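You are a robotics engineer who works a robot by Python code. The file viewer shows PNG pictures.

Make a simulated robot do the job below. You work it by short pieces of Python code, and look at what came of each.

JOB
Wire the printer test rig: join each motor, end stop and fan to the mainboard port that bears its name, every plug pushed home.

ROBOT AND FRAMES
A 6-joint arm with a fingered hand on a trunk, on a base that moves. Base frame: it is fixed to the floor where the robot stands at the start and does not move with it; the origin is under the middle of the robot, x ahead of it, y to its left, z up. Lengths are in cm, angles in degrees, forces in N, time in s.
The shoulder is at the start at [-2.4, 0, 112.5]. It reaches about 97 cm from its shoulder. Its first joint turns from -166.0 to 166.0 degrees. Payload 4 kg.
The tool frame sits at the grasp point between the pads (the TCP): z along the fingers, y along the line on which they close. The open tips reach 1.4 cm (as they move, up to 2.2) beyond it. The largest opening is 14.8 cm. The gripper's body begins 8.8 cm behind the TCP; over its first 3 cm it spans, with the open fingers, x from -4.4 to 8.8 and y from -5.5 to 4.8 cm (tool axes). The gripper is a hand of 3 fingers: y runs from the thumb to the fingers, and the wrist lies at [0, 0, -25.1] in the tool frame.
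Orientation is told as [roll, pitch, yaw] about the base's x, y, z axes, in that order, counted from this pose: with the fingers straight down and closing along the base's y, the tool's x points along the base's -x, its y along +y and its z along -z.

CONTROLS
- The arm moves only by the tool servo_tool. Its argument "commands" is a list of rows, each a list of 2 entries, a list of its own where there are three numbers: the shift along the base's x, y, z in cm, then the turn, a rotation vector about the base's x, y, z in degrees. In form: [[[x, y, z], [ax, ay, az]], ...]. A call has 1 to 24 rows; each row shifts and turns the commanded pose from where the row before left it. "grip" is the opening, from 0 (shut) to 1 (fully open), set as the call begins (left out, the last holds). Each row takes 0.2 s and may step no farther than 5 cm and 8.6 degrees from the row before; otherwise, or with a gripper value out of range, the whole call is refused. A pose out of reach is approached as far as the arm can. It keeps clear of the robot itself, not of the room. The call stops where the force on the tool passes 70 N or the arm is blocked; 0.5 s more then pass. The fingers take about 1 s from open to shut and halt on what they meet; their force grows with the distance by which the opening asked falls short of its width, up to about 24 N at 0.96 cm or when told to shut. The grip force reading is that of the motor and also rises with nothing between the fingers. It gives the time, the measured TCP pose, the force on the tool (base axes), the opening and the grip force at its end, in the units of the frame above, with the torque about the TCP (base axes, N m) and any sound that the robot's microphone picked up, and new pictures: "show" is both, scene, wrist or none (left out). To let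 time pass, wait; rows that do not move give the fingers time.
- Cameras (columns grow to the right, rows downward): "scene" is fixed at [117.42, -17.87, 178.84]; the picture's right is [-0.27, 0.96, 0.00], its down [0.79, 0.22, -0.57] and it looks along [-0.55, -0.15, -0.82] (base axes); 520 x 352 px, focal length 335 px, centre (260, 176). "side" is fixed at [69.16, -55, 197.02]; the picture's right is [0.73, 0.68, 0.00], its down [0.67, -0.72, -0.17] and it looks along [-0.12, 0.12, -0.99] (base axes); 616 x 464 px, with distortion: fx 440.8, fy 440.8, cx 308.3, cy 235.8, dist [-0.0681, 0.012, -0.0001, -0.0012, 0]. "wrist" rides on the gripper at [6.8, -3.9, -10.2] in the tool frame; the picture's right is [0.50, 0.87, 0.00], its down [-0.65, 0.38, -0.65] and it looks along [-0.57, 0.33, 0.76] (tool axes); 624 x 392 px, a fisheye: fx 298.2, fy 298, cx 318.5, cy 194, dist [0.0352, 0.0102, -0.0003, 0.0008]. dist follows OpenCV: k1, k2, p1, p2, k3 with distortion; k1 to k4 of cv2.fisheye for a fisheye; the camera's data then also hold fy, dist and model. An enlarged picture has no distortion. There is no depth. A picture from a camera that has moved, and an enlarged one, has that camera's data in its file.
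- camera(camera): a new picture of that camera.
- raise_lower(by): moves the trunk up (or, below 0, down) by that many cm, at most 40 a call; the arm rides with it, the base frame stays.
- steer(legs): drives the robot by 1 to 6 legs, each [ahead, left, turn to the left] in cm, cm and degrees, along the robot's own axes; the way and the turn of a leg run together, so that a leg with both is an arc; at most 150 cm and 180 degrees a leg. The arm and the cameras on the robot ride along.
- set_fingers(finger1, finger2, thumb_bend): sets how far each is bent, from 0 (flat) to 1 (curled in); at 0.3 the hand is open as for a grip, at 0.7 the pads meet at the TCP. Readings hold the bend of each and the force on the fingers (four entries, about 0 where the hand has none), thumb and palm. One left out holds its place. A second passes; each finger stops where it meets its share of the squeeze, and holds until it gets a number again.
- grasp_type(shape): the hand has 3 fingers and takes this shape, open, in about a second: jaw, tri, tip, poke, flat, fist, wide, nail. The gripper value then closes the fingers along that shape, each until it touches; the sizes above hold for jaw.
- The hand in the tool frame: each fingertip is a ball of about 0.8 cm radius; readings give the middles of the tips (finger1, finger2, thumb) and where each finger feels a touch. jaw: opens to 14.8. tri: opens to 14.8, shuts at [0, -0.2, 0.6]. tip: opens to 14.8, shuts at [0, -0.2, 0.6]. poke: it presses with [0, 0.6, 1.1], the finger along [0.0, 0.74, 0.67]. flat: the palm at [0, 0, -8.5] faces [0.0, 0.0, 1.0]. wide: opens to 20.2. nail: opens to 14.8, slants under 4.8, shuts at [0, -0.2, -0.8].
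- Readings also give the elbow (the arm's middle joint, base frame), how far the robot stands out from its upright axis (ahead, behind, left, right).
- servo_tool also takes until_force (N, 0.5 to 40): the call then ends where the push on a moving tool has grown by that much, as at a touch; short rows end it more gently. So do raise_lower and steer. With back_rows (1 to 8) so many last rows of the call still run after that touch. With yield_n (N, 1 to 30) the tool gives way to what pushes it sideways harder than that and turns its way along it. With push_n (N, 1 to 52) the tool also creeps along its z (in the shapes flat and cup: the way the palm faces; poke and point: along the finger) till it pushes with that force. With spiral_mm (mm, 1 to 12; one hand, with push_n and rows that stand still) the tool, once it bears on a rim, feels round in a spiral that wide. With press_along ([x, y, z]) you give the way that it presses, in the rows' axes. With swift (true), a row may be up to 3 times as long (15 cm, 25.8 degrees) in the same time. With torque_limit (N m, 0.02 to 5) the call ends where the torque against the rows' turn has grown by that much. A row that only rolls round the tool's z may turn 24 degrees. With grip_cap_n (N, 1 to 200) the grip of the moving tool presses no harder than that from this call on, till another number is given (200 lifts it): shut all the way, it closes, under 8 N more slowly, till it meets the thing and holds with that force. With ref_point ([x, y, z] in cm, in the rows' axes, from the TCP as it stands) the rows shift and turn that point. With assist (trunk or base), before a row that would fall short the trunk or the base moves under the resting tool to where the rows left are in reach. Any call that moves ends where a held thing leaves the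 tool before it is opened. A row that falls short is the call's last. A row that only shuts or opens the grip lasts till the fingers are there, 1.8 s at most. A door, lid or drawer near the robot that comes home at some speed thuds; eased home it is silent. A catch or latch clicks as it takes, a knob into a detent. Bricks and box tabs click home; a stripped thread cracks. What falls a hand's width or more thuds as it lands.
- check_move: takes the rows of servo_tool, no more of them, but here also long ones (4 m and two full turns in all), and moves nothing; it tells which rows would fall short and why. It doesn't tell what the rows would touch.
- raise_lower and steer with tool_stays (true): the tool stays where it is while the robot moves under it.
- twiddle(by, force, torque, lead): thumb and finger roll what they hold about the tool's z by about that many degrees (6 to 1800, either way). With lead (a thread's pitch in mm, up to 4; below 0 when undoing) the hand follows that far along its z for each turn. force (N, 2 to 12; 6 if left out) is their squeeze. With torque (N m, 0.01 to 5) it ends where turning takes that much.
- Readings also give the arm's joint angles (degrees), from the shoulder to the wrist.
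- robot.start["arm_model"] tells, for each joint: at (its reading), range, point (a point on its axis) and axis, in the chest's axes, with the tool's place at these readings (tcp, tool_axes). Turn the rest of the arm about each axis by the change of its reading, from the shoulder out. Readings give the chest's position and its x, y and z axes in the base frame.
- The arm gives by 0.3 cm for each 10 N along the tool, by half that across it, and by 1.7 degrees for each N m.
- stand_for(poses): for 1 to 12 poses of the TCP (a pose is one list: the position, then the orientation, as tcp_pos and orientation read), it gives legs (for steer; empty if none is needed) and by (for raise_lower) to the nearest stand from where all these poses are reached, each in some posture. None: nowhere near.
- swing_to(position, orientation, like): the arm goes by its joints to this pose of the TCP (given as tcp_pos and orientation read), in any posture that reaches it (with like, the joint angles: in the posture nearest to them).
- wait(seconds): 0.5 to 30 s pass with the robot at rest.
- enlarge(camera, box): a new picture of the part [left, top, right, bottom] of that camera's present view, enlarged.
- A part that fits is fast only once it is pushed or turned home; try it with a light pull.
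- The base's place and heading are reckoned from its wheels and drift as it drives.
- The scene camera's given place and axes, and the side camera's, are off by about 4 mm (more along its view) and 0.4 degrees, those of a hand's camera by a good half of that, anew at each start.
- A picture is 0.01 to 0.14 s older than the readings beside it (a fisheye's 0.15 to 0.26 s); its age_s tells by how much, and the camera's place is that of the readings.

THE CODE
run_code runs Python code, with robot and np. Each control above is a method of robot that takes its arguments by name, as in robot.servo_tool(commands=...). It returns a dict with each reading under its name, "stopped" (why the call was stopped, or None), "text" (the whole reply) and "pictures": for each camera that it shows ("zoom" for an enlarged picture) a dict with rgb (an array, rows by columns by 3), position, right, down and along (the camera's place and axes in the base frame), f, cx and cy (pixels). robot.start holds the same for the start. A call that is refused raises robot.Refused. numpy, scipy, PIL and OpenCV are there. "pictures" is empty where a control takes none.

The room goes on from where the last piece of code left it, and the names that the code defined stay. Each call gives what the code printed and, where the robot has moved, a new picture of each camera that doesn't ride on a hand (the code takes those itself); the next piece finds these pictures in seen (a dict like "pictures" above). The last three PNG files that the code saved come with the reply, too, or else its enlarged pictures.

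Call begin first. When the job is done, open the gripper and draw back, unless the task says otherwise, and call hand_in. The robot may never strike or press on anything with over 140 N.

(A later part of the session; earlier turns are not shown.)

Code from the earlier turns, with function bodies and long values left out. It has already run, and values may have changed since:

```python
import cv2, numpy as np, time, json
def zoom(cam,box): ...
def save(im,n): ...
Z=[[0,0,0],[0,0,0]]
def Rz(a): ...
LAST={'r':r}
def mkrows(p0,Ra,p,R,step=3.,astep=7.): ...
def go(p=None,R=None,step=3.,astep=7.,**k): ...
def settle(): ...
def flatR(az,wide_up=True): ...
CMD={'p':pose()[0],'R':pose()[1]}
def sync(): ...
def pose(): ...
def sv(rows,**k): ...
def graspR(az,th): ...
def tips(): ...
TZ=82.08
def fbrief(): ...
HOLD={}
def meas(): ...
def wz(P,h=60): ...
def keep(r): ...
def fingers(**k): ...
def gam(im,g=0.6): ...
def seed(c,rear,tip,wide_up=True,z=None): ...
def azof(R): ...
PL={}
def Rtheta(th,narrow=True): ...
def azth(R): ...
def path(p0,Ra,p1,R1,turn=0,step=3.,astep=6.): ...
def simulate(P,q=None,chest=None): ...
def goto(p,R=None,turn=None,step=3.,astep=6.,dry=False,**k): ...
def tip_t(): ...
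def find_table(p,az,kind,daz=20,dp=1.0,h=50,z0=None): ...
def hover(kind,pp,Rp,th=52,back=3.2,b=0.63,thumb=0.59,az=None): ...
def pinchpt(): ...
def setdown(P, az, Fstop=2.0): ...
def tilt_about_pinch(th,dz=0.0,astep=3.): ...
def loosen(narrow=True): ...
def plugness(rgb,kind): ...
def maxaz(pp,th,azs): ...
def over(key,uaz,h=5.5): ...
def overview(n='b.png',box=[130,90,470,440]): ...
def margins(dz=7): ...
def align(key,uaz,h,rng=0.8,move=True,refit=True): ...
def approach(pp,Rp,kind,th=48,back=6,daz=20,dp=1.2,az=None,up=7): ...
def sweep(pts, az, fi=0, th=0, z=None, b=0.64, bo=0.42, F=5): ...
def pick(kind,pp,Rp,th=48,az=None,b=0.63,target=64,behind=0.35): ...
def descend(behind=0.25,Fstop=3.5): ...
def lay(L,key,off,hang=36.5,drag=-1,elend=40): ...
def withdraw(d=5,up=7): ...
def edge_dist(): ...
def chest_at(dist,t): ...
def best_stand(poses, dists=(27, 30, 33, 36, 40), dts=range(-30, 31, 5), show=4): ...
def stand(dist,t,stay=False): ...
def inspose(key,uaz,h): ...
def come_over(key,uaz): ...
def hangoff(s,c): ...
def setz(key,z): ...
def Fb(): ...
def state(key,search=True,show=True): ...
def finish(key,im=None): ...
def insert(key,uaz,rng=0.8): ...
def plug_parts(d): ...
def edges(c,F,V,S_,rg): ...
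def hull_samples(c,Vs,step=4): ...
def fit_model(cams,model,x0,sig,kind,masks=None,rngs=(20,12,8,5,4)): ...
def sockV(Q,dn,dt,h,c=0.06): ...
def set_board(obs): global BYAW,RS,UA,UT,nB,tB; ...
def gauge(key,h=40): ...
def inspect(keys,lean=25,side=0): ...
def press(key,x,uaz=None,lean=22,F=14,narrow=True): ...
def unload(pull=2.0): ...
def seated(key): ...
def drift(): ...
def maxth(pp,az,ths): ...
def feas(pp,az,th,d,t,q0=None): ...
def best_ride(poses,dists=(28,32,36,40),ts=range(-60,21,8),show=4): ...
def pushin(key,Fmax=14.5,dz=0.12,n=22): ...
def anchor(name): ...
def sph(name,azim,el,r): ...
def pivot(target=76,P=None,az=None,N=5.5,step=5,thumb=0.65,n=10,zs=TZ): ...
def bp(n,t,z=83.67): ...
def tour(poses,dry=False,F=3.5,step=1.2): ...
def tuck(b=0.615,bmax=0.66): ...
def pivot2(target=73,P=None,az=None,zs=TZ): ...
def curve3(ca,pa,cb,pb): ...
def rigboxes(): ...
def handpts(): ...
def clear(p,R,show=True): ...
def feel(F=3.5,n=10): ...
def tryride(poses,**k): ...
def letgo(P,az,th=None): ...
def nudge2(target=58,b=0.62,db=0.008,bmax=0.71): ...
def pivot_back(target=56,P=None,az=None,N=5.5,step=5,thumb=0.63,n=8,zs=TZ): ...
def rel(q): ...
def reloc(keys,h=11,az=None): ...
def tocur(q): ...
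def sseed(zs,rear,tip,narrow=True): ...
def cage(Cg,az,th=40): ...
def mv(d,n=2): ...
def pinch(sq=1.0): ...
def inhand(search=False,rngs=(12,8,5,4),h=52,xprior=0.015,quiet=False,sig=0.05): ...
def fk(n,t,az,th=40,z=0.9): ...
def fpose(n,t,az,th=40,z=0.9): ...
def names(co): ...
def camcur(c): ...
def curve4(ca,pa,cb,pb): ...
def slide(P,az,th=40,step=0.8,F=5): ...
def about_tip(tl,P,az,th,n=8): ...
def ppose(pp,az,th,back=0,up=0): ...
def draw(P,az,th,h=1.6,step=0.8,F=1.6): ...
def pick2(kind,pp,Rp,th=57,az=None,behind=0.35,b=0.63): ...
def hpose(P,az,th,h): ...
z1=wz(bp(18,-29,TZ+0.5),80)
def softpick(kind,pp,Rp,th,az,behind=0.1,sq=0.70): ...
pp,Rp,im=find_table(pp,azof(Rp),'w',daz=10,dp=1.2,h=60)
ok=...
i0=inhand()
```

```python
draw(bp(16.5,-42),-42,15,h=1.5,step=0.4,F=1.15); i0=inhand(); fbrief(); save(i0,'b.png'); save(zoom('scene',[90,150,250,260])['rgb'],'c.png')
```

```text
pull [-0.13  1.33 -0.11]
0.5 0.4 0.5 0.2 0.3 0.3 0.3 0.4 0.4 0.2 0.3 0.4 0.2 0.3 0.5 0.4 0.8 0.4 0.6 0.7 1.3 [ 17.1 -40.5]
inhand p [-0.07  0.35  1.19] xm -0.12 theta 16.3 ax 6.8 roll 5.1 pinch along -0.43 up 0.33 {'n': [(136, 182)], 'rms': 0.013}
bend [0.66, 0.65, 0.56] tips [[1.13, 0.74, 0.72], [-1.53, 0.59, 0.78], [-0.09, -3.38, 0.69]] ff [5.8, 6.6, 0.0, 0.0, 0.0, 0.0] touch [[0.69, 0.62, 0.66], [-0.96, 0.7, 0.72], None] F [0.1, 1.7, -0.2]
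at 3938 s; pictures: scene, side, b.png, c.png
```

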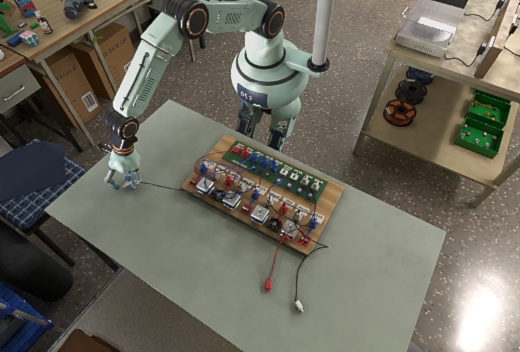

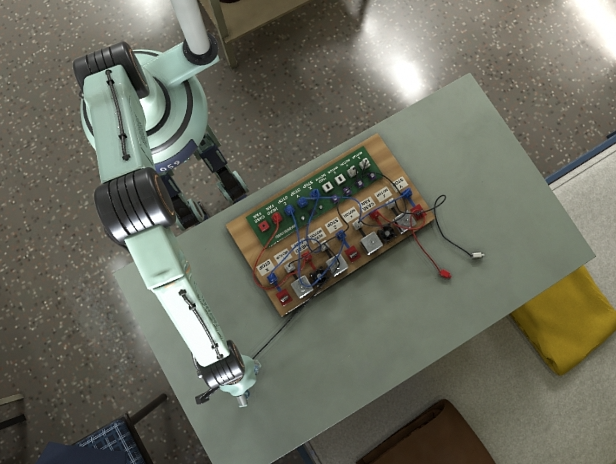

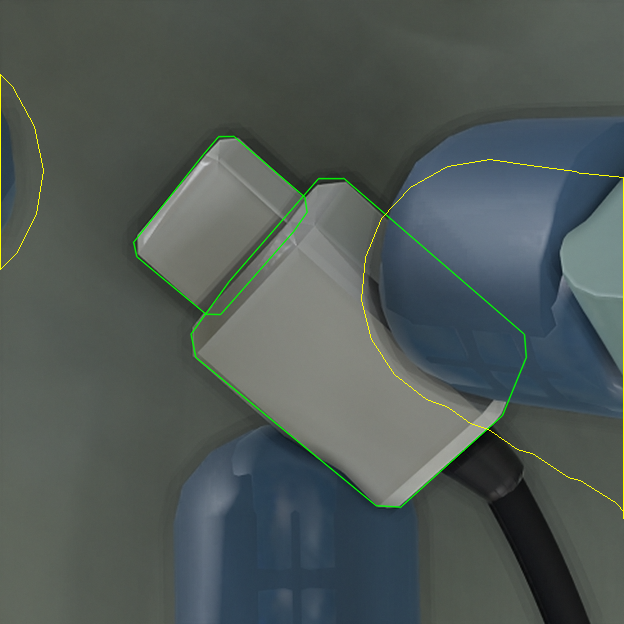

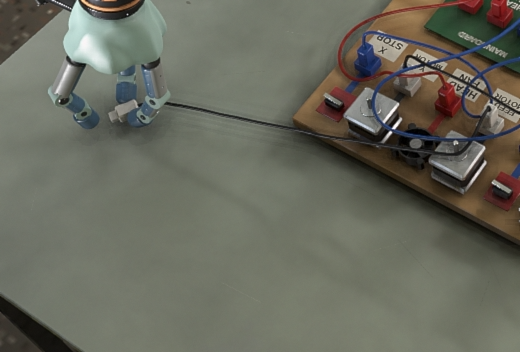

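```python
draw(bp(16.5,-39),-42,15,h=1.5,step=0.5,F=3); stand(28,-60,True); sync(); p,R=pose()
for az_ in (-30,-26,-22,-18):
    q,m,j,e=simulate(path(p,R,*hpose(bp(16.5,-41),az_,15,1.5),0,2,4)); print(az_,q.round(0),round(m),round(e,3))
    if m>4: best=az_
draw(bp(16.5,-38.5),best,15,h=1.5,step=0.5,F=1.5); draw(bp(16.3,-42),best,15,h=1.5,step=0.3,F=1.2); i0=inhand(); fbrief(); save(i0,'b.png'); save(zoom('scene',[90,150,250,260])['rgb'],'c.png')
```

```text
0.6 0.4 0.2 0.6 [ 16.5 -39. ]
base [2.13, -62.79, -18.9] None
stand [ 28.2 -59.8]
-30 [  -2.   51.    0.   74.   -7.   34. -161.] 11 0.001
-26 [  -2.   50.    0.   74.   -5.   33. -167.] 5 0.001
-22 [  -2.   50.    0.   74.   -3.   33. -173.] -1 0.001
-18 [  -1.   50.    0.   74.   -0.   33. -179.] -7 0.001
0.5 0.7 0.5 0.5 0.3 0.5 [ 16.5 -38.5]
pull [-0.08  2.   -0.24]
0.3 0.3 0.3 0.3 0.9 1.1 2.0 [ 16.4 -40.6]
inhand p [-0.08  0.37  1.19] xm -0.16 theta 16.5 ax 11.3 roll 4.5 pinch along -0.42 up 0.37 {'n': [(136, 180)], 'rms': 0.014}
bend [0.66, 0.65, 0.56] tips [[1.17, 0.78, 0.75], [-1.62, 0.52, 0.69], [-0.09, -3.38, 0.69]] ff [5.7, 6.8, 0.0, 0.0, 0.1, 0.0] touch [[0.62, 0.69, 0.75], [-1.04, 0.73, 0.71], None] F [-0.9, 0.7, 0.3]
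at 3957 s; pictures: scene, side, b.png, c.png
```

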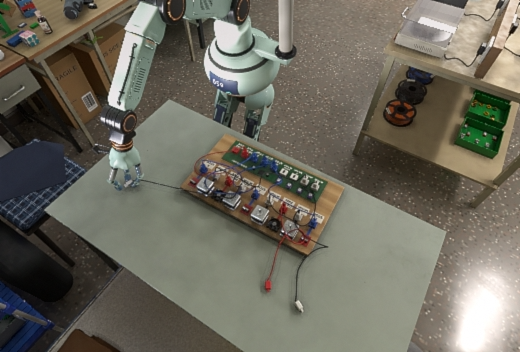

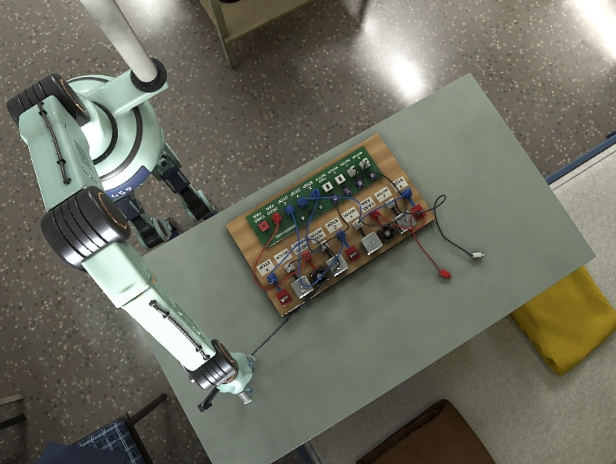

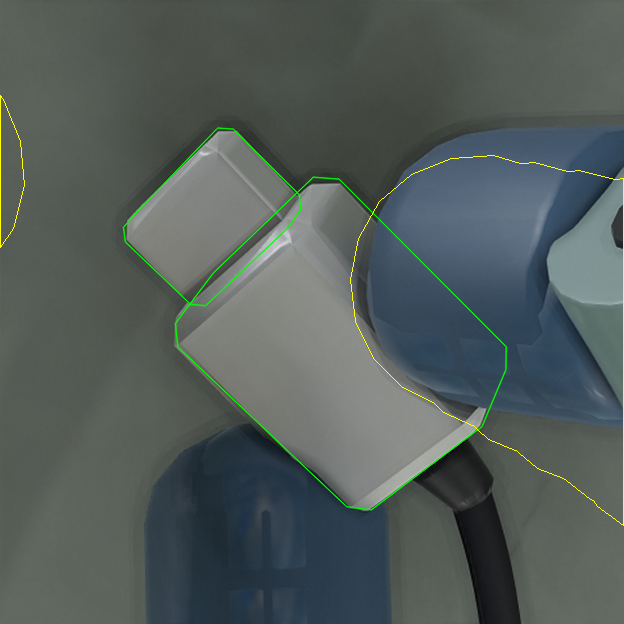

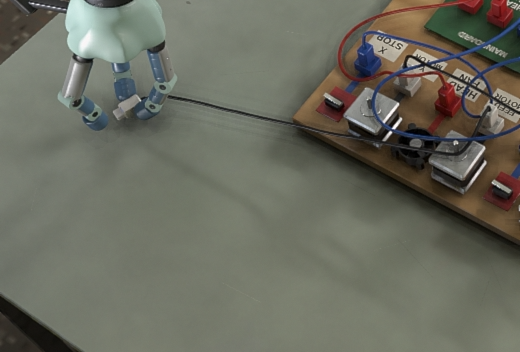

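```python
draw(bp(16,-36),-45,15,h=1.4,step=1.0,F=3); draw(bp(15.5,-35.5),-80,15,h=1.2,step=1.0,F=3)
go(pose()[0]+[0,0,-0.4],step=0.15,until_force=2); settle(); print(tips()[:,2]-TZ,LAST['r']['mean force']); i0=inhand()
fingers(finger1=0.64,finger2=0.64); fingers(finger1=0.61,finger2=0.61); go(pose()[0]+[0,0,2.5],step=0.8); fingers(finger1=0.58,finger2=0.58,thumb_bend=0.56)
goto(*fpose(14,-31,-85,30,8),until_force=3,step=1.2); settle(); z1=wz(bp(15,-34,TZ+0.5),80); save(np.hstack([i0,gam(z1['rgb'],0.8)]),'a.png'); save(zoom('scene',[120,155,250,250])['rgb'],'c.png')
```

```text
0.3 0.3 0.3 0.2 0.2 0.3 0.4 [ 16. -36.]
0.2 0.4 0.3 0.1 0.4 0.2 0.3 0.5 0.4 0.3 0.1 0.2 [ 15.5 -35.5]
[1.19 1.14 2.21] [0.14, 0.09, -0.15]
inhand p [-0.1   0.33  1.22] xm -0.15 theta 17.0 ax 5.7 roll 3.7 pinch along -0.50 up 0.40 {'n': [(138, 180)], 'rms': 0.012}
at 3983 s; pictures: scene, side, a.png, c.png
```

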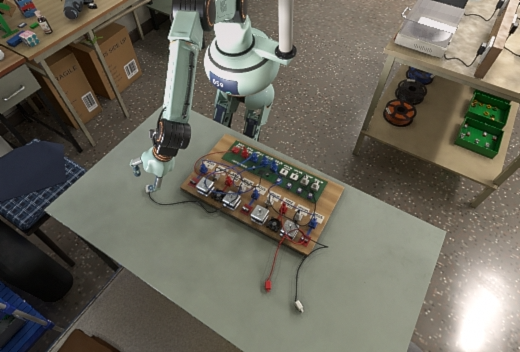

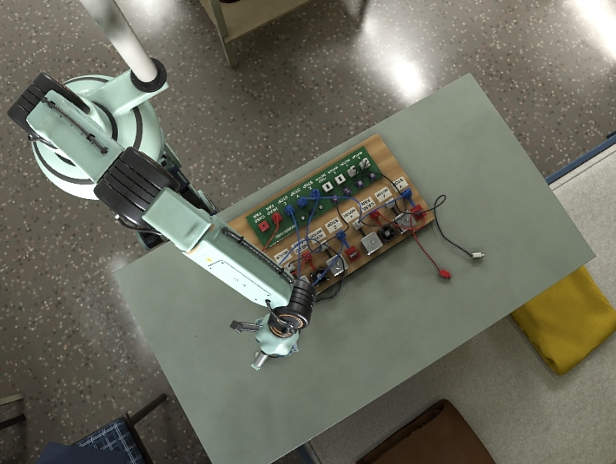

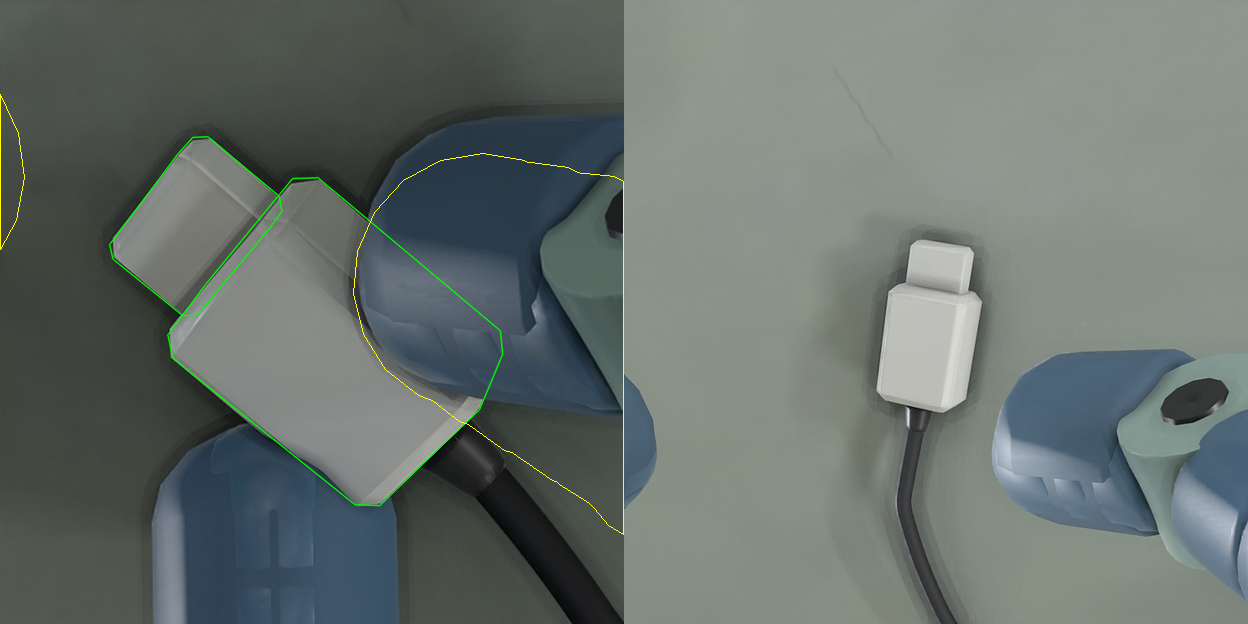

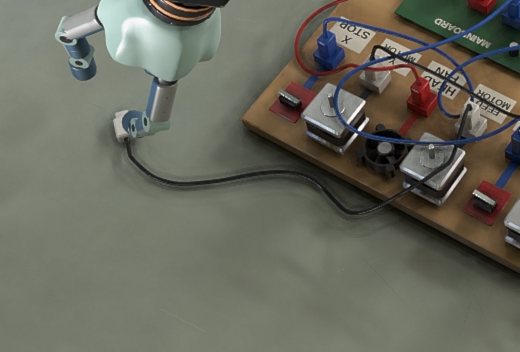

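```python
pp,Rp=seed(z1,(921-624,400),(942-624,248),wide_up=False); pp,Rp,im=find_table(pp,azof(Rp),'w',daz=15,dp=0.8,h=60); print(rel(pp))
PP=bp(20,-35,TZ+0.6)
print(tryride([ppose(pp,-138,14,3.2),ppose(pp,-138,14),ppose(PP,-80,14),ppose(PP,-80,60)],dists=(28,30),ts=range(-60,-30,5))); clear(*ppose(PP,-80,60))
```

```text
found p [ 65.74 -75.7   82.55] az -148.1 el 0.4 roll 89.2 {'n': [(191, 191)], 'rms': 0.01}
[ 14.9 -34. ]
(np.float64(46.9), 28, -60, 34, 15, [-11.0, 68.0, 0.0, 39.0, -12.0, 75.0, -46.0], [-23.0, 73.0, 0.0, 49.0, -72.0, 69.0, -56.0])
(np.float64(46.9), 28, -59.8, 34, 15, [-11.0, 68.0, 0.0, 39.0, -13.0, 75.0, -46.0], [-23.0, 73.0, 0.0, 50.0, -72.0, 69.0, -55.0])
(np.float64(46.2), 28, -55, 38, 17, [-7.0, 67.0, 0.0, 42.0, -13.0, 73.0, -49.0], [-19.0, 70.0, 0.0, 56.0, -75.0, 65.0, -53.0])
(np.float64(45.4), 28, -50, 40, 18, [-3.0, 66.0, 0.0, 43.0, -13.0, 71.0, -53.0], [-15.0, 68.0, 0.0, 61.0, -79.0, 61.0, -50.0])
(28, -60)
[(2.0, 'shaftdYM', [0, 0, -25]), (2.8, 'motordYM', [0, 0, -21])]
at 3983 s; pictures: 5327_zoom.png
```

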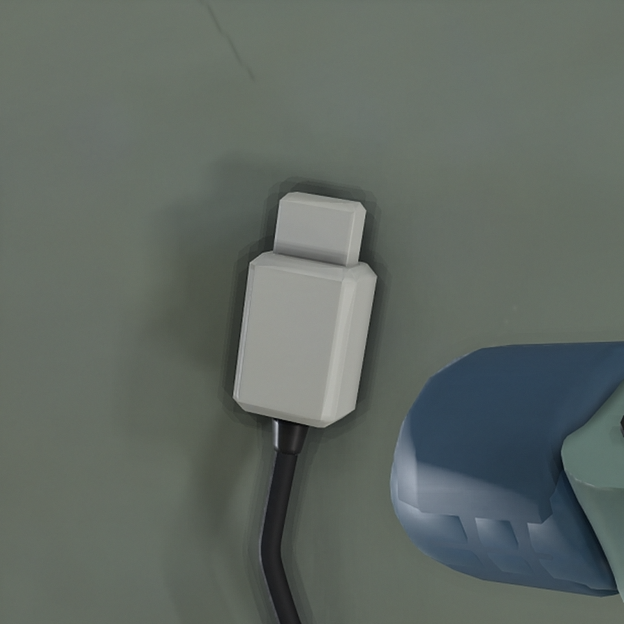

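```python
stand(27.8,-52,True); sync(); settle(); pp,Rp,im=find_table(pp,azof(Rp),'w',daz=10,dp=1.2,h=60); print(rel(pp)); ok=None
for az_,th_ in ((-140,24),(-138,22),(-136,22),(-136,19),(-134,16)):
    p,R=pose(); P=path(p,R,*ppose(pp,az_,th_,3.2))+path(*ppose(pp,az_,th_,3.2),*ppose(pp,az_,th_)); q,m,j,e=simulate(P); print(az_,th_,q.round(0),round(m),round(e,3))
    if ok is None and e<0.005 and m>10: ok=(az_,th_)
softpick('w',pp,Rp,ok[1],ok[0],behind=-0.1,sq=0.705)
```

```text
base [4.44, -55.78, -18.8] None
stand [ 27.9 -52.4]
found p [ 65.78 -75.7   82.56] az -148.1 el 0.3 roll 89.0 {'n': [(191, 191)], 'rms': 0.01}
[ 14.9 -34. ]
-140 24 [ -7.  80.   0.  17. -20.  92. -49.] 4 0.036
-138 22 [ -7.  74.   0.  28. -19.  84. -50.] 18 0.002
-136 22 [ -7.  73.   0.  31. -19.  82. -51.] 23 0.002
-136 19 [ -6.  69.   0.  37. -17.  77. -51.] 32 0.002
-134 16 [ -5.  66.   0.  43. -15.  72. -54.] 39 0.002
plug p [ 65.7  -75.74  82.57] az -147.9 el -0.6 roll 81.4 {'n': [(163, 183)], 'rms': 0.006}
down: tips z [83.   83.04] F [0.03, -0.04, -0.18] touch None 
[0.98 0.88] [-0.6, 0.9, 9.5]
bend [0.65, 0.65, 0.56] tips [[1.48, 0.48, 0.83], [-1.36, 0.6, 0.88], [-0.09, -3.38, 0.69]] ff [8.9, 7.5, 0.0, 0.0, 0.0, 0.0] touch [[1.02, 0.7, 1.24], [-0.97, 0.82, 1.29], None] F [2.1, 1.7, 8.0]
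inhand p [0.03 0.75 1.45] xm 0.04 theta 26.4 ax -2.5 roll 3.1 pinch along -0.09 up 0.37 {'n': [(121, 176)], 'rms': 0.011}
bend [0.64, 0.64, 0.56] tips [[1.46, 0.57, 1.02], [-1.39, 0.75, 1.14], [-0.09, -3.38, 0.69]] ff [1.9, 1.9, 0.0, 0.0, 0.1, 0.1] touch [[0.77, 0.51, 1.13], [-0.84, 0.86, 0.95], None] F [-0.1, -0.7, 0.0]
at 4002 s; pictures: scene, side, a.png
```

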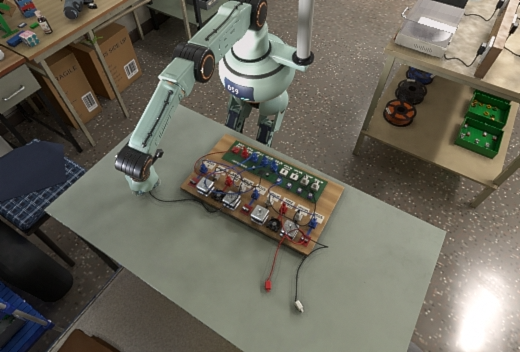

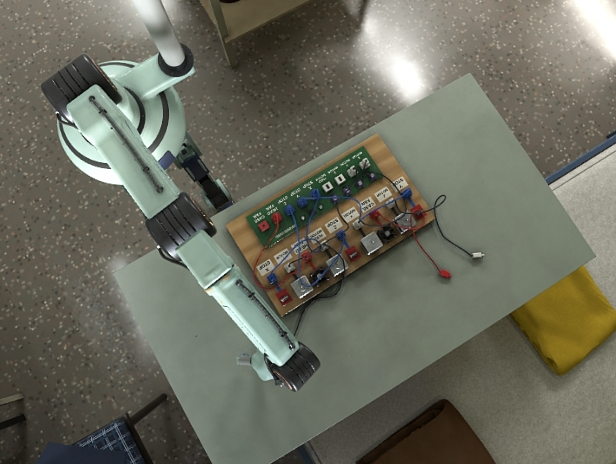

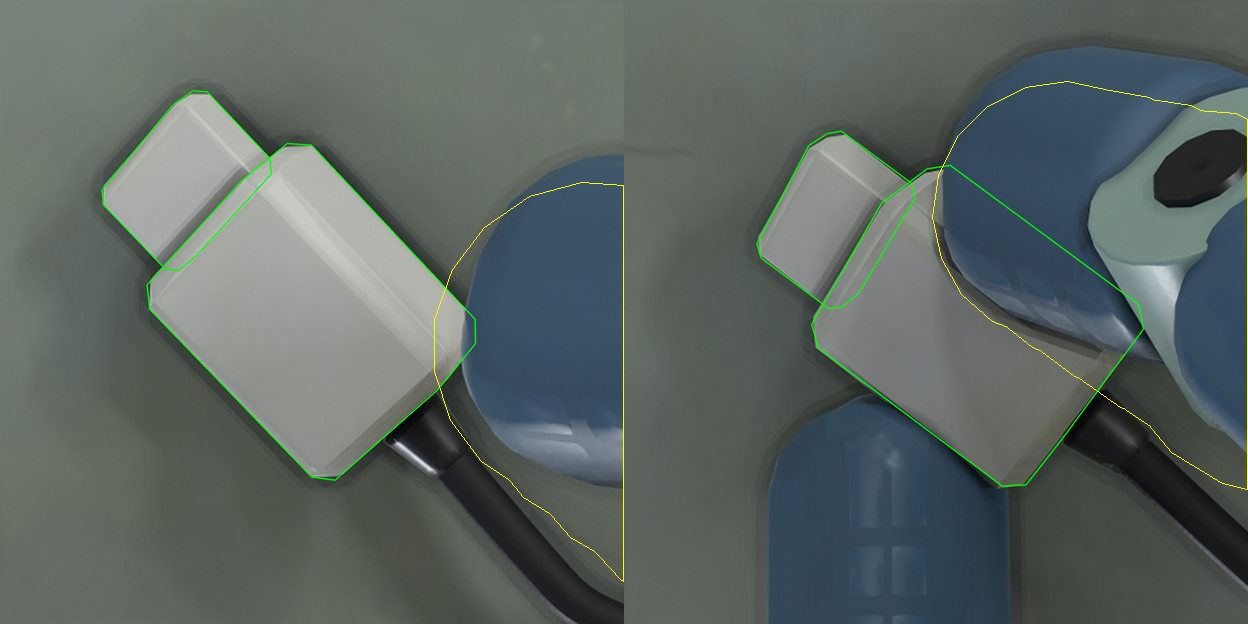

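```python
print(clear(*ppose(bp(21,-33,TZ+0.6),-86,60)), tryride([ppose(bp(21,-33,TZ+0.6),-86,26),ppose(bp(21,-33,TZ+0.6),-86,60)],dists=(27.9,),ts=[-44],show=2))
draw(bp(20,-33),-100,25,h=1.4,step=1.0,F=1.6); draw(bp(21,-33),-86,26,h=1.2,step=1.0,F=1.6); inhand(True)
def mvs(d):
    r=keep(robot.servo_tool(commands=[[[float(x) for x in d],[0,0,0]],Z,Z])); CMD['p']=CMD['p']+d
    if r['stopped']: print('[%s]'%r['stopped'][:40]); sync(); r=settle()
    return r
def tiltback(target,N=2.0,step=5):
    az=azth(pose()[1])[0]; r=settle()
    for i in range(14):
        if r['mean force'][2]>N: break
        r=mvs(np.array([0,0,-0.08]))
    while azth(pose()[1])[1]<target-0.5:
        p,R=pose(); pin=pinchpt(); P0=p+R@pin; Rn=graspR(az,min(target,azth(R)[1]+step)); P0[2]+=np.clip((r['mean force'][2]-N)*0.03,-0.08,0.08)
        r=sv(mkrows(p,R,P0-Rn@pin,Rn,1,2.6)+[Z,Z])
        if r['stopped']: print(r['stopped'][:40]); r=settle()
        im=inhand(True,quiet=True); pn_=pinchpt()-HOLD['p']; at=HOLD['R'][:,0]
        print('  th %.0f theta %.1f ax %.0f along %.2f up %.2f'%(azth(pose()[1])[1],HOLD['theta'],np.degrees(at[0]),pn_@at,pn_@np.cross([1,0,0],at)),r['mean force'],r['finger forces'][:2],HOLD['q']['n'])
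    return im
save(tiltback(42),'a.png'); fbrief()
```

```text
[(3.8, 'wood', [3.2, 2.2, -8.8]), (3.9, 'wood', [3.2, 2.2, -11.2])]
(np.float64(47.1), 27.9, -52.4, 28, 15, [-19.0, 76.0, 0.0, 43.0, -69.0, 71.0, -59.0], [-19.0, 76.0, 0.0, 43.0, -69.0, 71.0, -59.0])
(np.float64(45.8), 27.9, -44, 29, 17, [-12.0, 72.0, 0.0, 52.0, -74.0, 64.0, -56.0], [-12.0, 72.0, 0.0, 52.0, -74.0, 64.0, -56.0])
3.8 (27.9, -52.4)
0.4 0.3 0.1 0.3 0.6 0.1 0.7 0.3 0.2 0.2 0.4 0.4 0.7 [ 20. -33.]
0.3 0.3 0.7 0.2 0.3 [ 21. -33.]
inhand p [0.02 0.77 1.48] xm 0.04 theta 25.8 ax -1.0 roll 3.2 pinch along -0.07 up 0.40 {'n': [(120, 176)], 'rms': 0.012}
  th 31 theta 31.9 ax -8 along -0.09 up 0.35 [-0.44, 0.5, 2.01] [3.0, 3.9] [(112, 174)]
  th 36 theta 35.9 ax -8 along -0.08 up 0.33 [0.08, 0.05, 2.48] [2.8, 3.5] [(107, 170)]
  th 41 theta 39.7 ax -7 along -0.18 up 0.47 [-0.17, -0.51, 1.65] [3.2, 3.4] [(105, 170)]
  th 42 theta 41.2 ax -7 along -0.18 up 0.47 [-0.35, 0.23, 1.76] [3.0, 3.8] [(104, 170)]
bend [0.65, 0.65, 0.56] tips [[1.38, 0.22, 1.14], [-1.44, 0.61, 0.82], [-0.09, -3.38, 0.69]] ff [3.0, 3.8, 0.1, 0.0, 0.1, 0.0] touch [[0.8, 0.3, 1.17], [-0.91, 0.71, 1.37], None] F [-0.6, -0.3, 1.7]
at 4030 s; pictures: scene, side, a.png
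```

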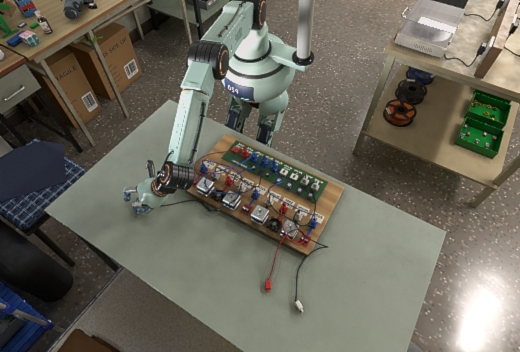

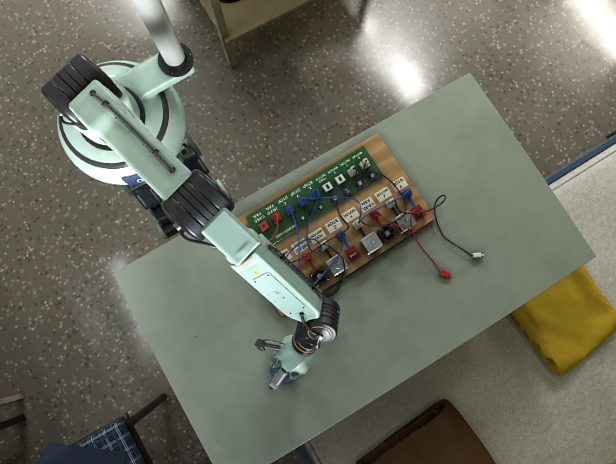

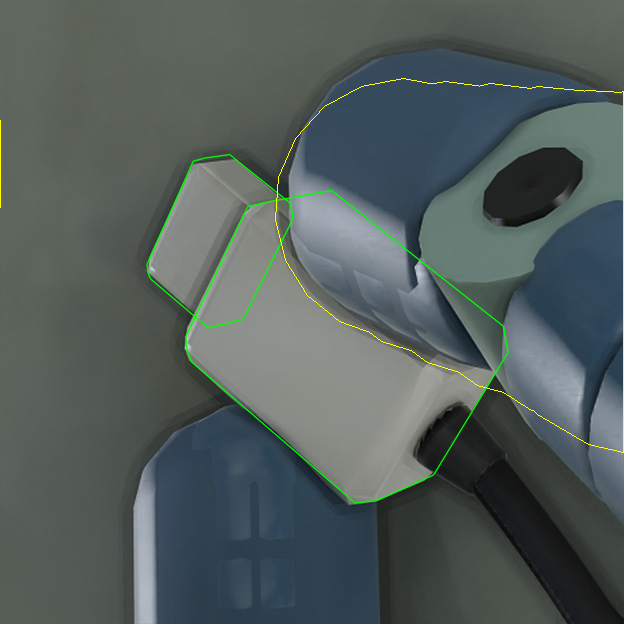

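```python
im0=tiltback(57,N=1.5); fbrief(); print(tips()[:,2]-TZ)
for b in (0.61,0.635,0.65,0.66,0.67,0.68):
    fingers(thumb_bend=b); r=settle(); t_=np.array(r['fingertips'][2])-HOLD['p']; at=HOLD['R'][:,0]
    print(b,r['finger forces'],r['mean force'],'thumb along %.2f up %.2f'%(t_@at,t_@np.cross([1,0,0],at)))
    if r['finger forces'][4]>0.8: break
im=inhand(True); fbrief(); save(np.hstack([im0,im]),'a.png')
```

```text
th 47 theta 46.6 ax -7 along -0.05 up 0.40 [0.56, 0.55, 1.54] [2.7, 3.1] [(102, 166)]
  th 52 theta 44.3 ax -7 along 0.16 up 0.32 [0.06, -0.18, 1.22] [2.5, 3.4] [(68, 167)]
  th 57 theta 44.3 ax -7 along 0.33 up 0.34 [-0.38, 0.15, 1.68] [3.1, 3.3] [(73, 164)]
bend [0.65, 0.64, 0.56] tips [[1.24, 0.02, 1.2], [-1.46, 0.49, 0.96], [-0.09, -3.38, 0.69]] ff [3.1, 3.3, 0.1, 0.0, 0.0, 0.0] touch [[0.69, 0.11, 1.03], [-1.19, 0.69, 1.05], None] F [-0.5, 0.1, 2.4]
[1.16 0.91 4.3 ]
0.61 [2.6, 4.0, 0.0, 0.1, 0.1, 0.1] [-0.1, 0.25, 2.2] thumb along 1.91 up 2.52
0.635 [2.8, 4.1, 0.0, 0.1, 0.0, 0.0] [0.14, -0.13, 1.81] thumb along 1.66 up 2.30
0.65 [2.6, 4.0, 0.0, 0.1, 0.1, 0.1] [-0.2, 0.08, 1.71] thumb along 1.35 up 2.01
0.66 [3.4, 3.9, 0.0, 0.0, 0.0, 0.0] [-0.09, 0.03, 1.73] thumb along 1.28 up 2.01
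0.67 [0.0, 3.6, 0.0, 0.0, 0.0, 0.1] [-0.3, 0.74, 1.52] thumb along 1.34 up 1.84
0.68 [0.0, 3.7, 0.0, 0.0, 0.0, 0.0] [0.36, 0.37, 1.86] thumb along 1.27 up 1.70
inhand p [-0.11 -0.06  1.54] xm -0.17 theta 36.9 ax -9.5 roll 9.8 pinch along -0.20 up 0.48 {'n': [(37, 171)], 'rms': 0.014}
bend [0.67, 0.64, 0.68] tips [[1.13, -0.85, 1.08], [-1.46, 0.49, 0.96], [0.02, -1.39, 0.77]] ff [0.0, 3.7, 0.0, 0.0, 0.0, 0.0] touch [None, [-1.34, 0.72, 1.2], None] F [0.6, 0.0, 1.8]
at 4043 s; pictures: scene, side, a.png
```

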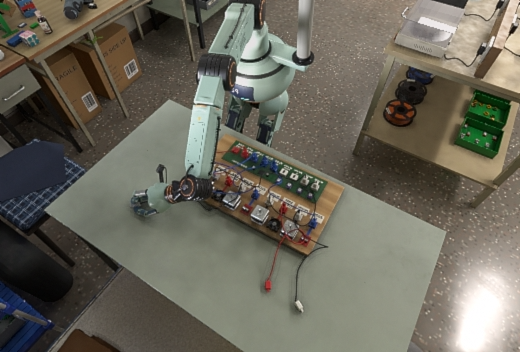

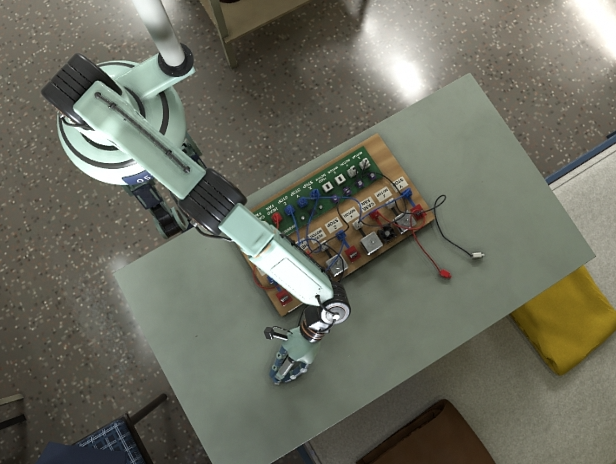

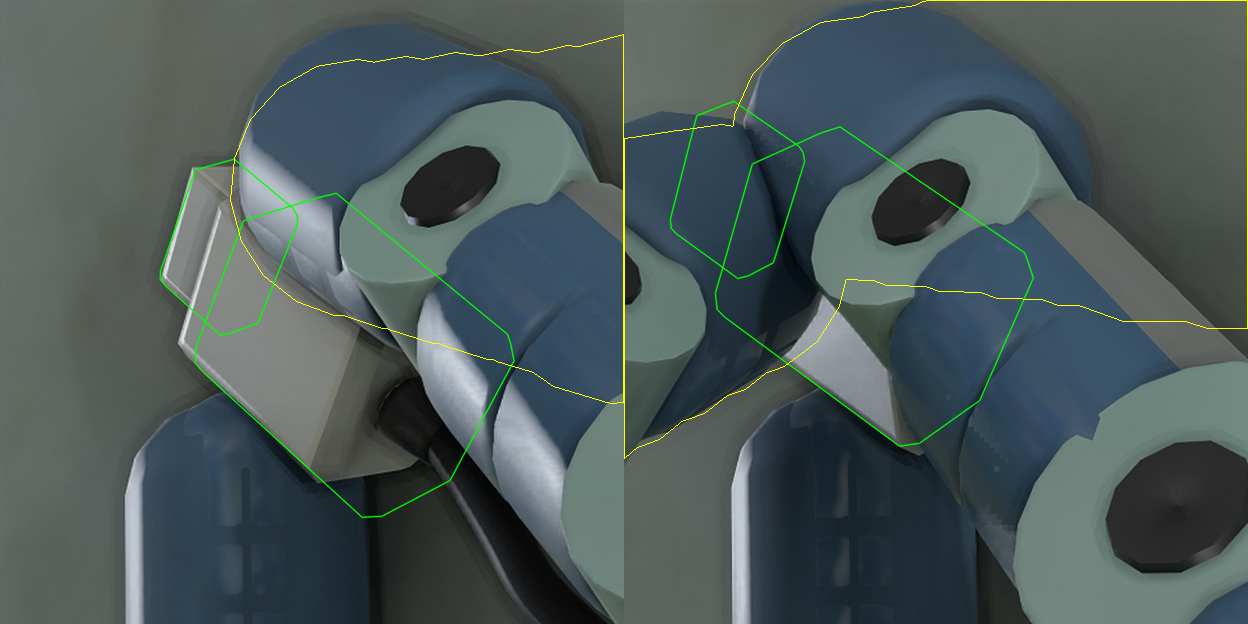

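```python
save(zoom('scene',[122,190,166,220])['rgb'],'c.png'); save(zoom('side',[258,358,310,397])['rgb'],'b.png'); print([(rel(x_),round(x_[2]-TZ,2)) for x_ in tips()])
```

```text
[(array([ 20.3, -34.1]), np.float64(1.94)), (array([ 22.4, -32.4]), np.float64(0.89)), (array([ 21.4, -33.8]), np.float64(2.56))]
at 4043 s; pictures: c.png, b.png
```

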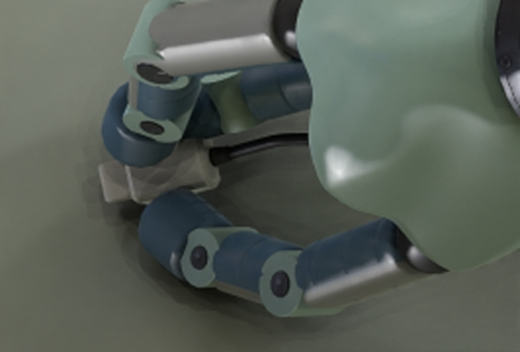

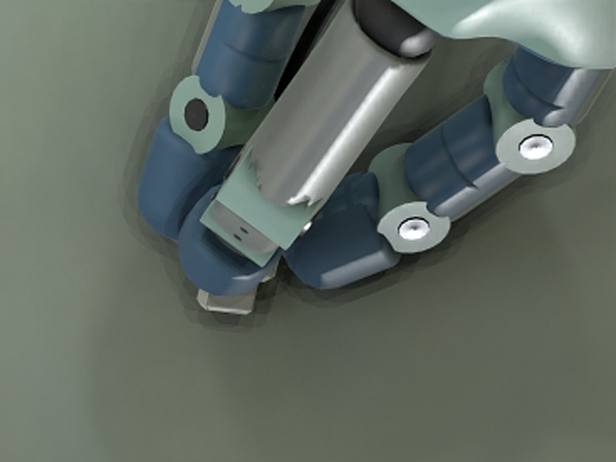

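```python
for b in (0.695,0.71,0.725,0.74):
    fingers(thumb_bend=b); r=settle(); print(b,r['finger forces'],r['mean force'],[(rel(x_),round(x_[2]-TZ,2)) for x_ in tips()])
    if r['finger forces'][4]>1.0: break
fbrief(); save(zoom('scene',[122,190,166,220])['rgb'],'c.png'); save(gam(wz(meas()[0],60)['rgb'],0.8),'a.png')
```

```text
0.695 [4.1, 4.0, 0.1, 0.1, 3.3, 0.0] [-0.16, 0.93, 2.6] [(array([ 20.4, -34.1]), np.float64(1.94)), (array([ 22.4, -32.4]), np.float64(0.76)), (array([ 21.3, -33.3]), np.float64(2.15))]
bend [0.67, 0.64, 0.7] tips [[1.01, -0.87, 1.08], [-1.43, 0.61, 0.99], [-0.09, -0.81, 0.61]] ff [4.1, 4.0, 0.1, 0.1, 3.3, 0.0] touch [[0.45, -0.83, 1.22], [-1.18, 0.76, 1.32], [0.39, -0.64, 1.25]] F [-0.4, 1.0, 1.4]
at 4044 s; pictures: scene, side, c.png, a.png
```

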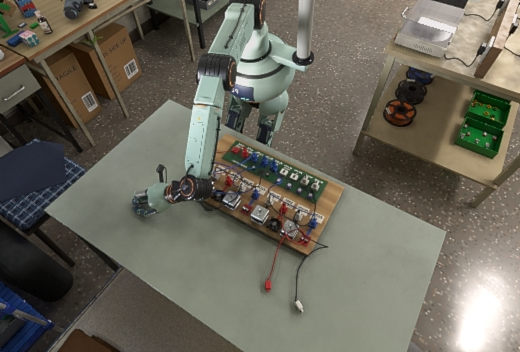

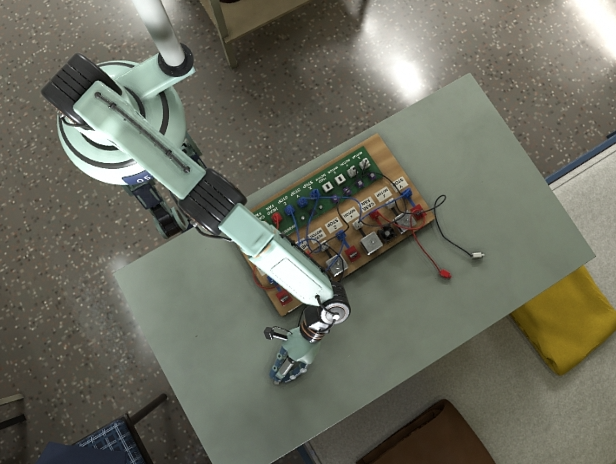

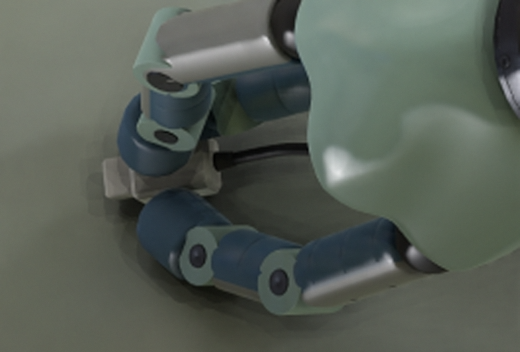

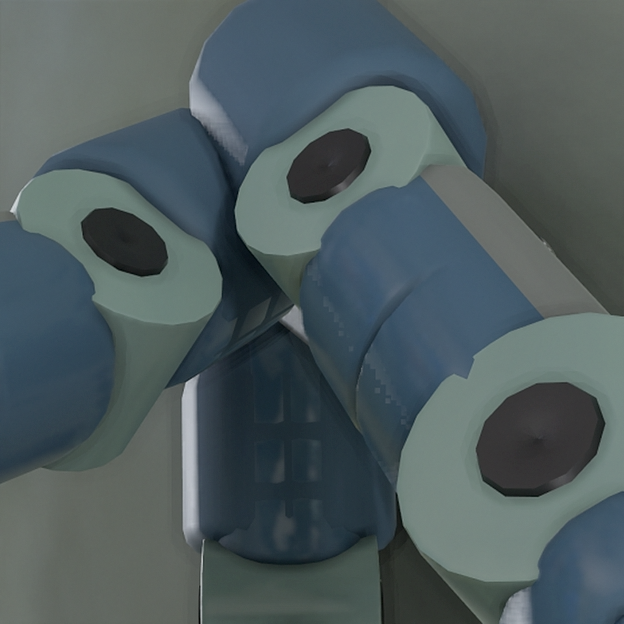

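```python
fingers(finger1=0.635); fbrief(); fingers(thumb_bend=0.715); r=settle(); fbrief(); print(r['mean force'],[(rel(x_),round(x_[2]-TZ,2)) for x_ in tips()])
save(zoom('scene',[122,190,166,220])['rgb'],'c.png'); save(gam(wz(meas()[0],60)['rgb'],0.8),'a.png')
```

```text
bend [0.62, 0.64, 0.69] tips [[1.29, 0.33, 1.38], [-1.51, 0.27, 1.04], [-0.07, -1.0, 0.66]] ff [8.1, 2.9, 0.0, 0.1, 0.1, 0.0] touch [[1.26, 0.7, 1.95], [-0.85, 0.26, 1.11], None] F [0.3, -2.3, 4.9]
bend [0.62, 0.65, 0.71] tips [[1.33, 0.17, 1.32], [-1.51, 0.27, 1.04], [0.01, -0.61, 0.47]] ff [6.3, 2.6, 0.0, 0.0, 0.1, 0.0] touch [[1.23, 0.6, 1.78], [-0.78, 0.26, 1.07], None] F [0.7, -0.3, 4.6]
[1.04, -1.05, 3.79] [(array([ 20. , -33.9]), np.float64(0.88)), (array([ 22.5, -32.6]), np.float64(0.95)), (array([ 21.1, -33.1]), np.float64(2.0))]
at 4047 s; pictures: scene, side, c.png, a.png
```

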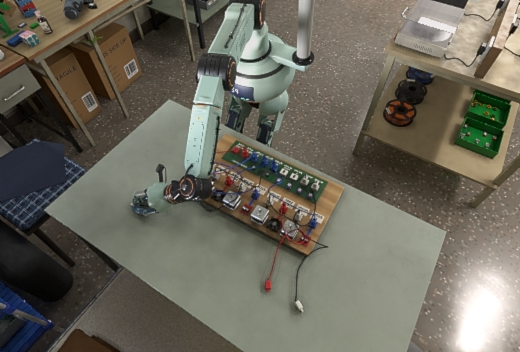

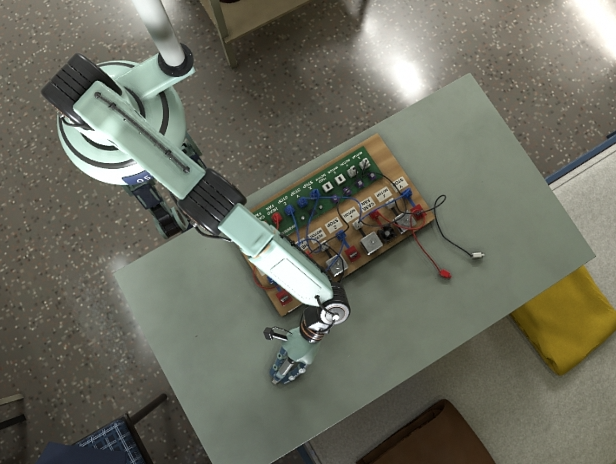

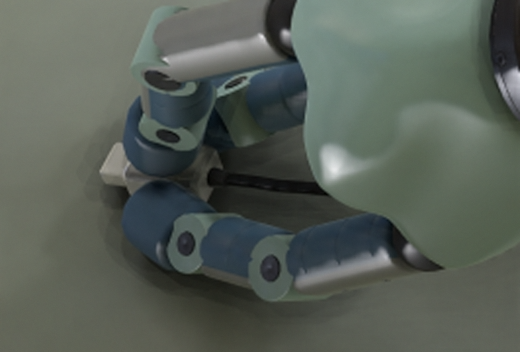

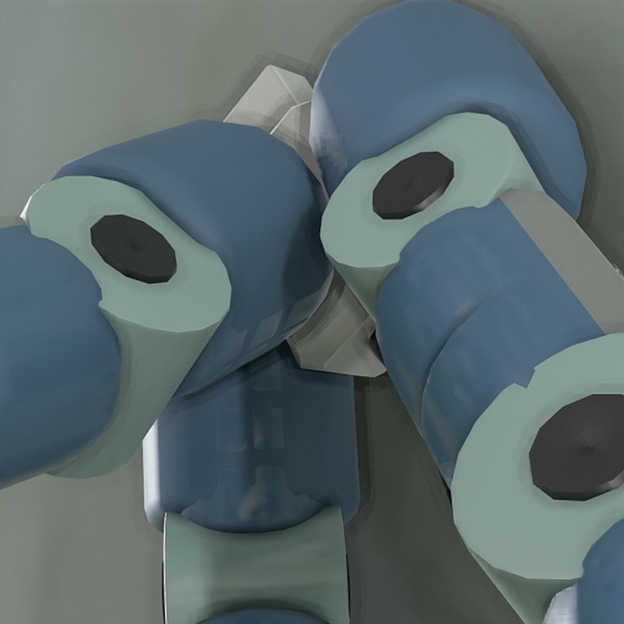

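```python
def stt(): r=settle(); print(r['bend'],np.round(r['fingertips'],2).tolist(),r['finger forces'],r.get('mean force'),(tips()[:,2]-TZ).round(2))
fingers(thumb_bend=0.74); stt()
if LAST['r']['finger forces'][4]<1: fingers(thumb_bend=0.76); stt()
save(zoom('scene',[122,190,166,220])['rgb'],'c.png'); save(gam(wz(meas()[0],60)['rgb'],0.8),'a.png')
```

```text
[0.62, 0.65, 0.74] [[1.29, 0.35, 1.47], [-1.4, 0.08, 1.11], [-0.03, -0.04, 0.2]] [6.8, 1.9, 0.1, 0.1, 1.8, 0.0] [0.89, -0.62, 6.17] [0.87 1.29 1.88]
at 4049 s; pictures: scene, side, c.png, a.png
```

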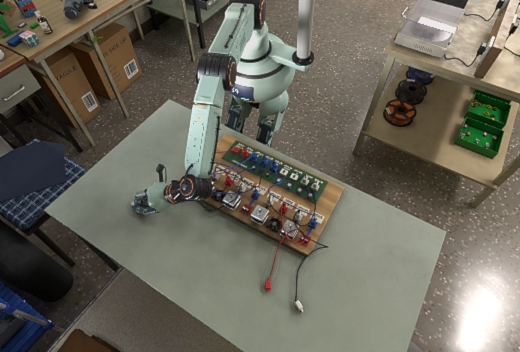

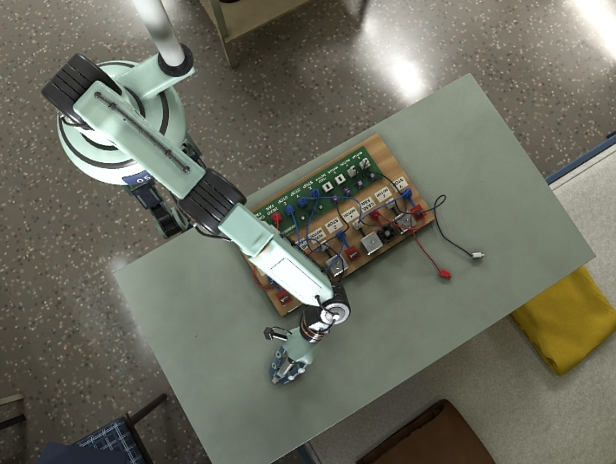

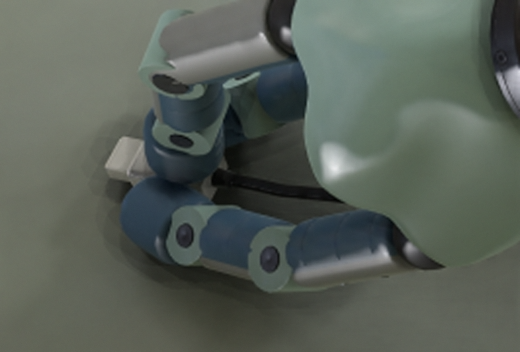

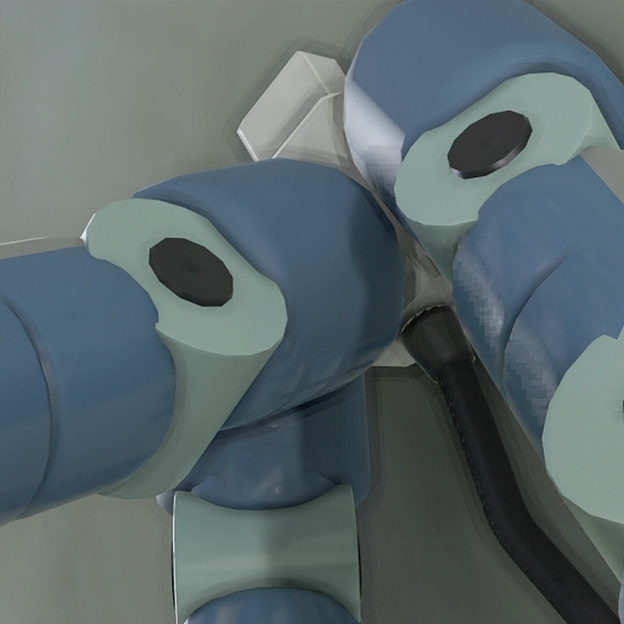

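```python
fingers(finger2=0.625); stt(); fingers(finger1=0.615); stt()
save(zoom('scene',[122,190,166,220])['rgb'],'c.png'); save(gam(wz(meas()[0],60)['rgb'],0.8),'a.png')
```

```text
[0.65, 0.62, 0.72] [[1.24, 0.68, 0.9], [-1.95, 0.67, 0.87], [0.01, -0.27, 0.24]] [3.4, 4.6, 0.1, 0.0, 0.1, 0.0] [-0.51, -0.65, 3.78] [0.88 0.9  2.04]
[0.63, 0.61, 0.72] [[1.89, 1.33, 0.39], [-2.14, 1.01, 0.82], [0.05, -0.37, 0.46]] [7.0, 2.0, 0.0, 0.1, 0.0, 0.1] [-1.76, -2.82, 8.71] [0.6  0.62 1.98]
at 4053 s; pictures: scene, side, c.png, a.png
```

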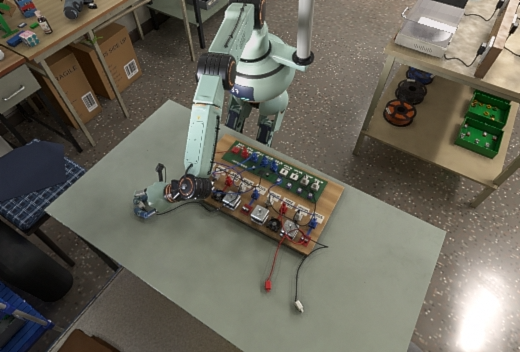

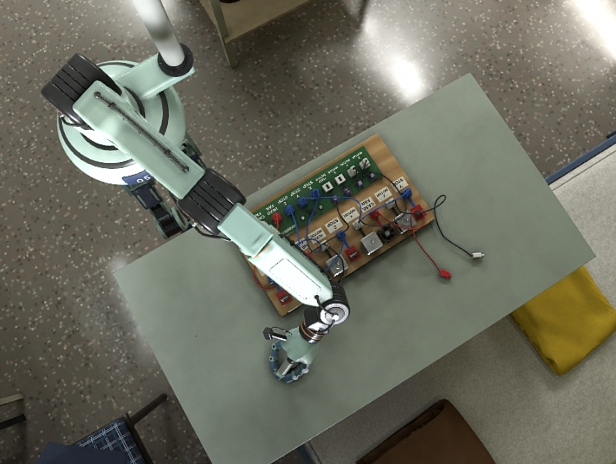

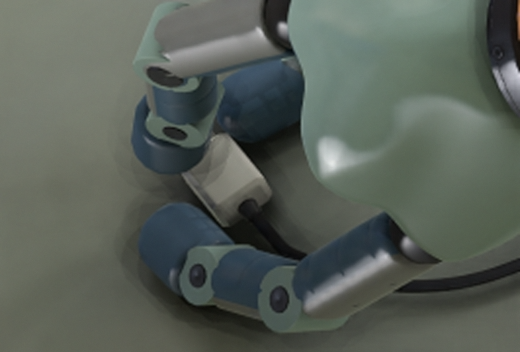

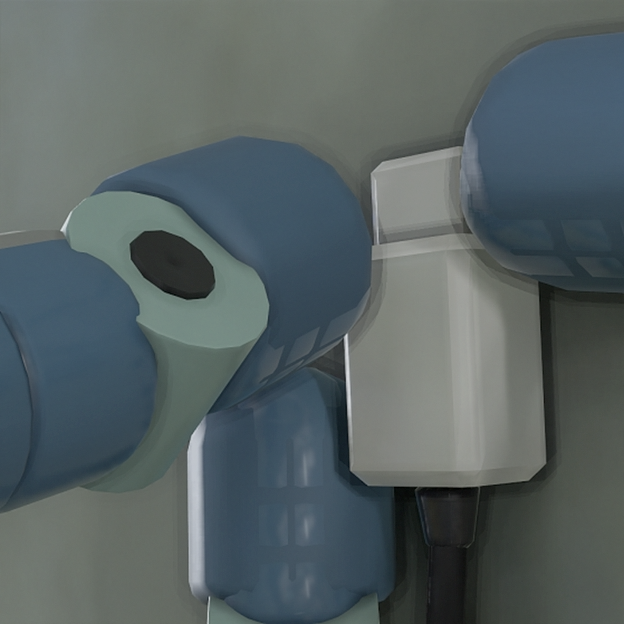

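```python
mvs(np.array([0,0,0.25])); sync(); fingers(thumb_bend=0.58); stt()
z1=wz(meas()[0]+[0,0,-1],60); save(gam(z1['rgb'],0.8),'a.png')
def inframe(pp,Rp):
    p,R=meas(); az=azth(R)[0]; a=Rz(az)[:,0]; l=Rz(az)[:,1]; T=tips(); m=(T[0]+T[1])/2
    print('plug along %.2f left %.2f daz %.0f; tips'%((pp-m)@a,(pp-m)@l,azof(Rp)-az),[np.round([(x_-m)@a,(x_-m)@l,x_[2]-TZ],2) for x_ in T])
T=tips(); m=(T[0]+T[1])/2; pp,Rp,im=find_table(np.r_[m[:2]-0.6*Rz(-86)[:2,0],TZ+0.6],-122,'w',daz=20,dp=1.0,h=60); inframe(pp,Rp); save(im,'a.png'); save(zoom('scene',[122,190,166,220])['rgb'],'c.png')
```

```text
[stopped in row 3: the held thing left th]
[0.59, 0.62, 0.57] [[2.49, 1.12, 0.76], [-1.83, 0.73, 0.97], [-0.05, -3.14, 0.52]] [5.2, 0.1, 0.0, 0.0, 0.1, 0.0] [0.3, 0.34, 3.7] [0.7  0.89 4.39]
found p [ 72.17 -75.55  82.6 ] az -125.4 el 0.6 roll -89.3 {'n': [(175, 175)], 'rms': 0.005}
plug along -0.64 left 0.76 daz -39; tips [array([-0.19, -2.16,  0.71]), array([0.19, 2.16, 0.91]), array([1.93, 0.39, 4.4 ])]
at 4058 s; pictures: scene, side, a.png, c.png
```

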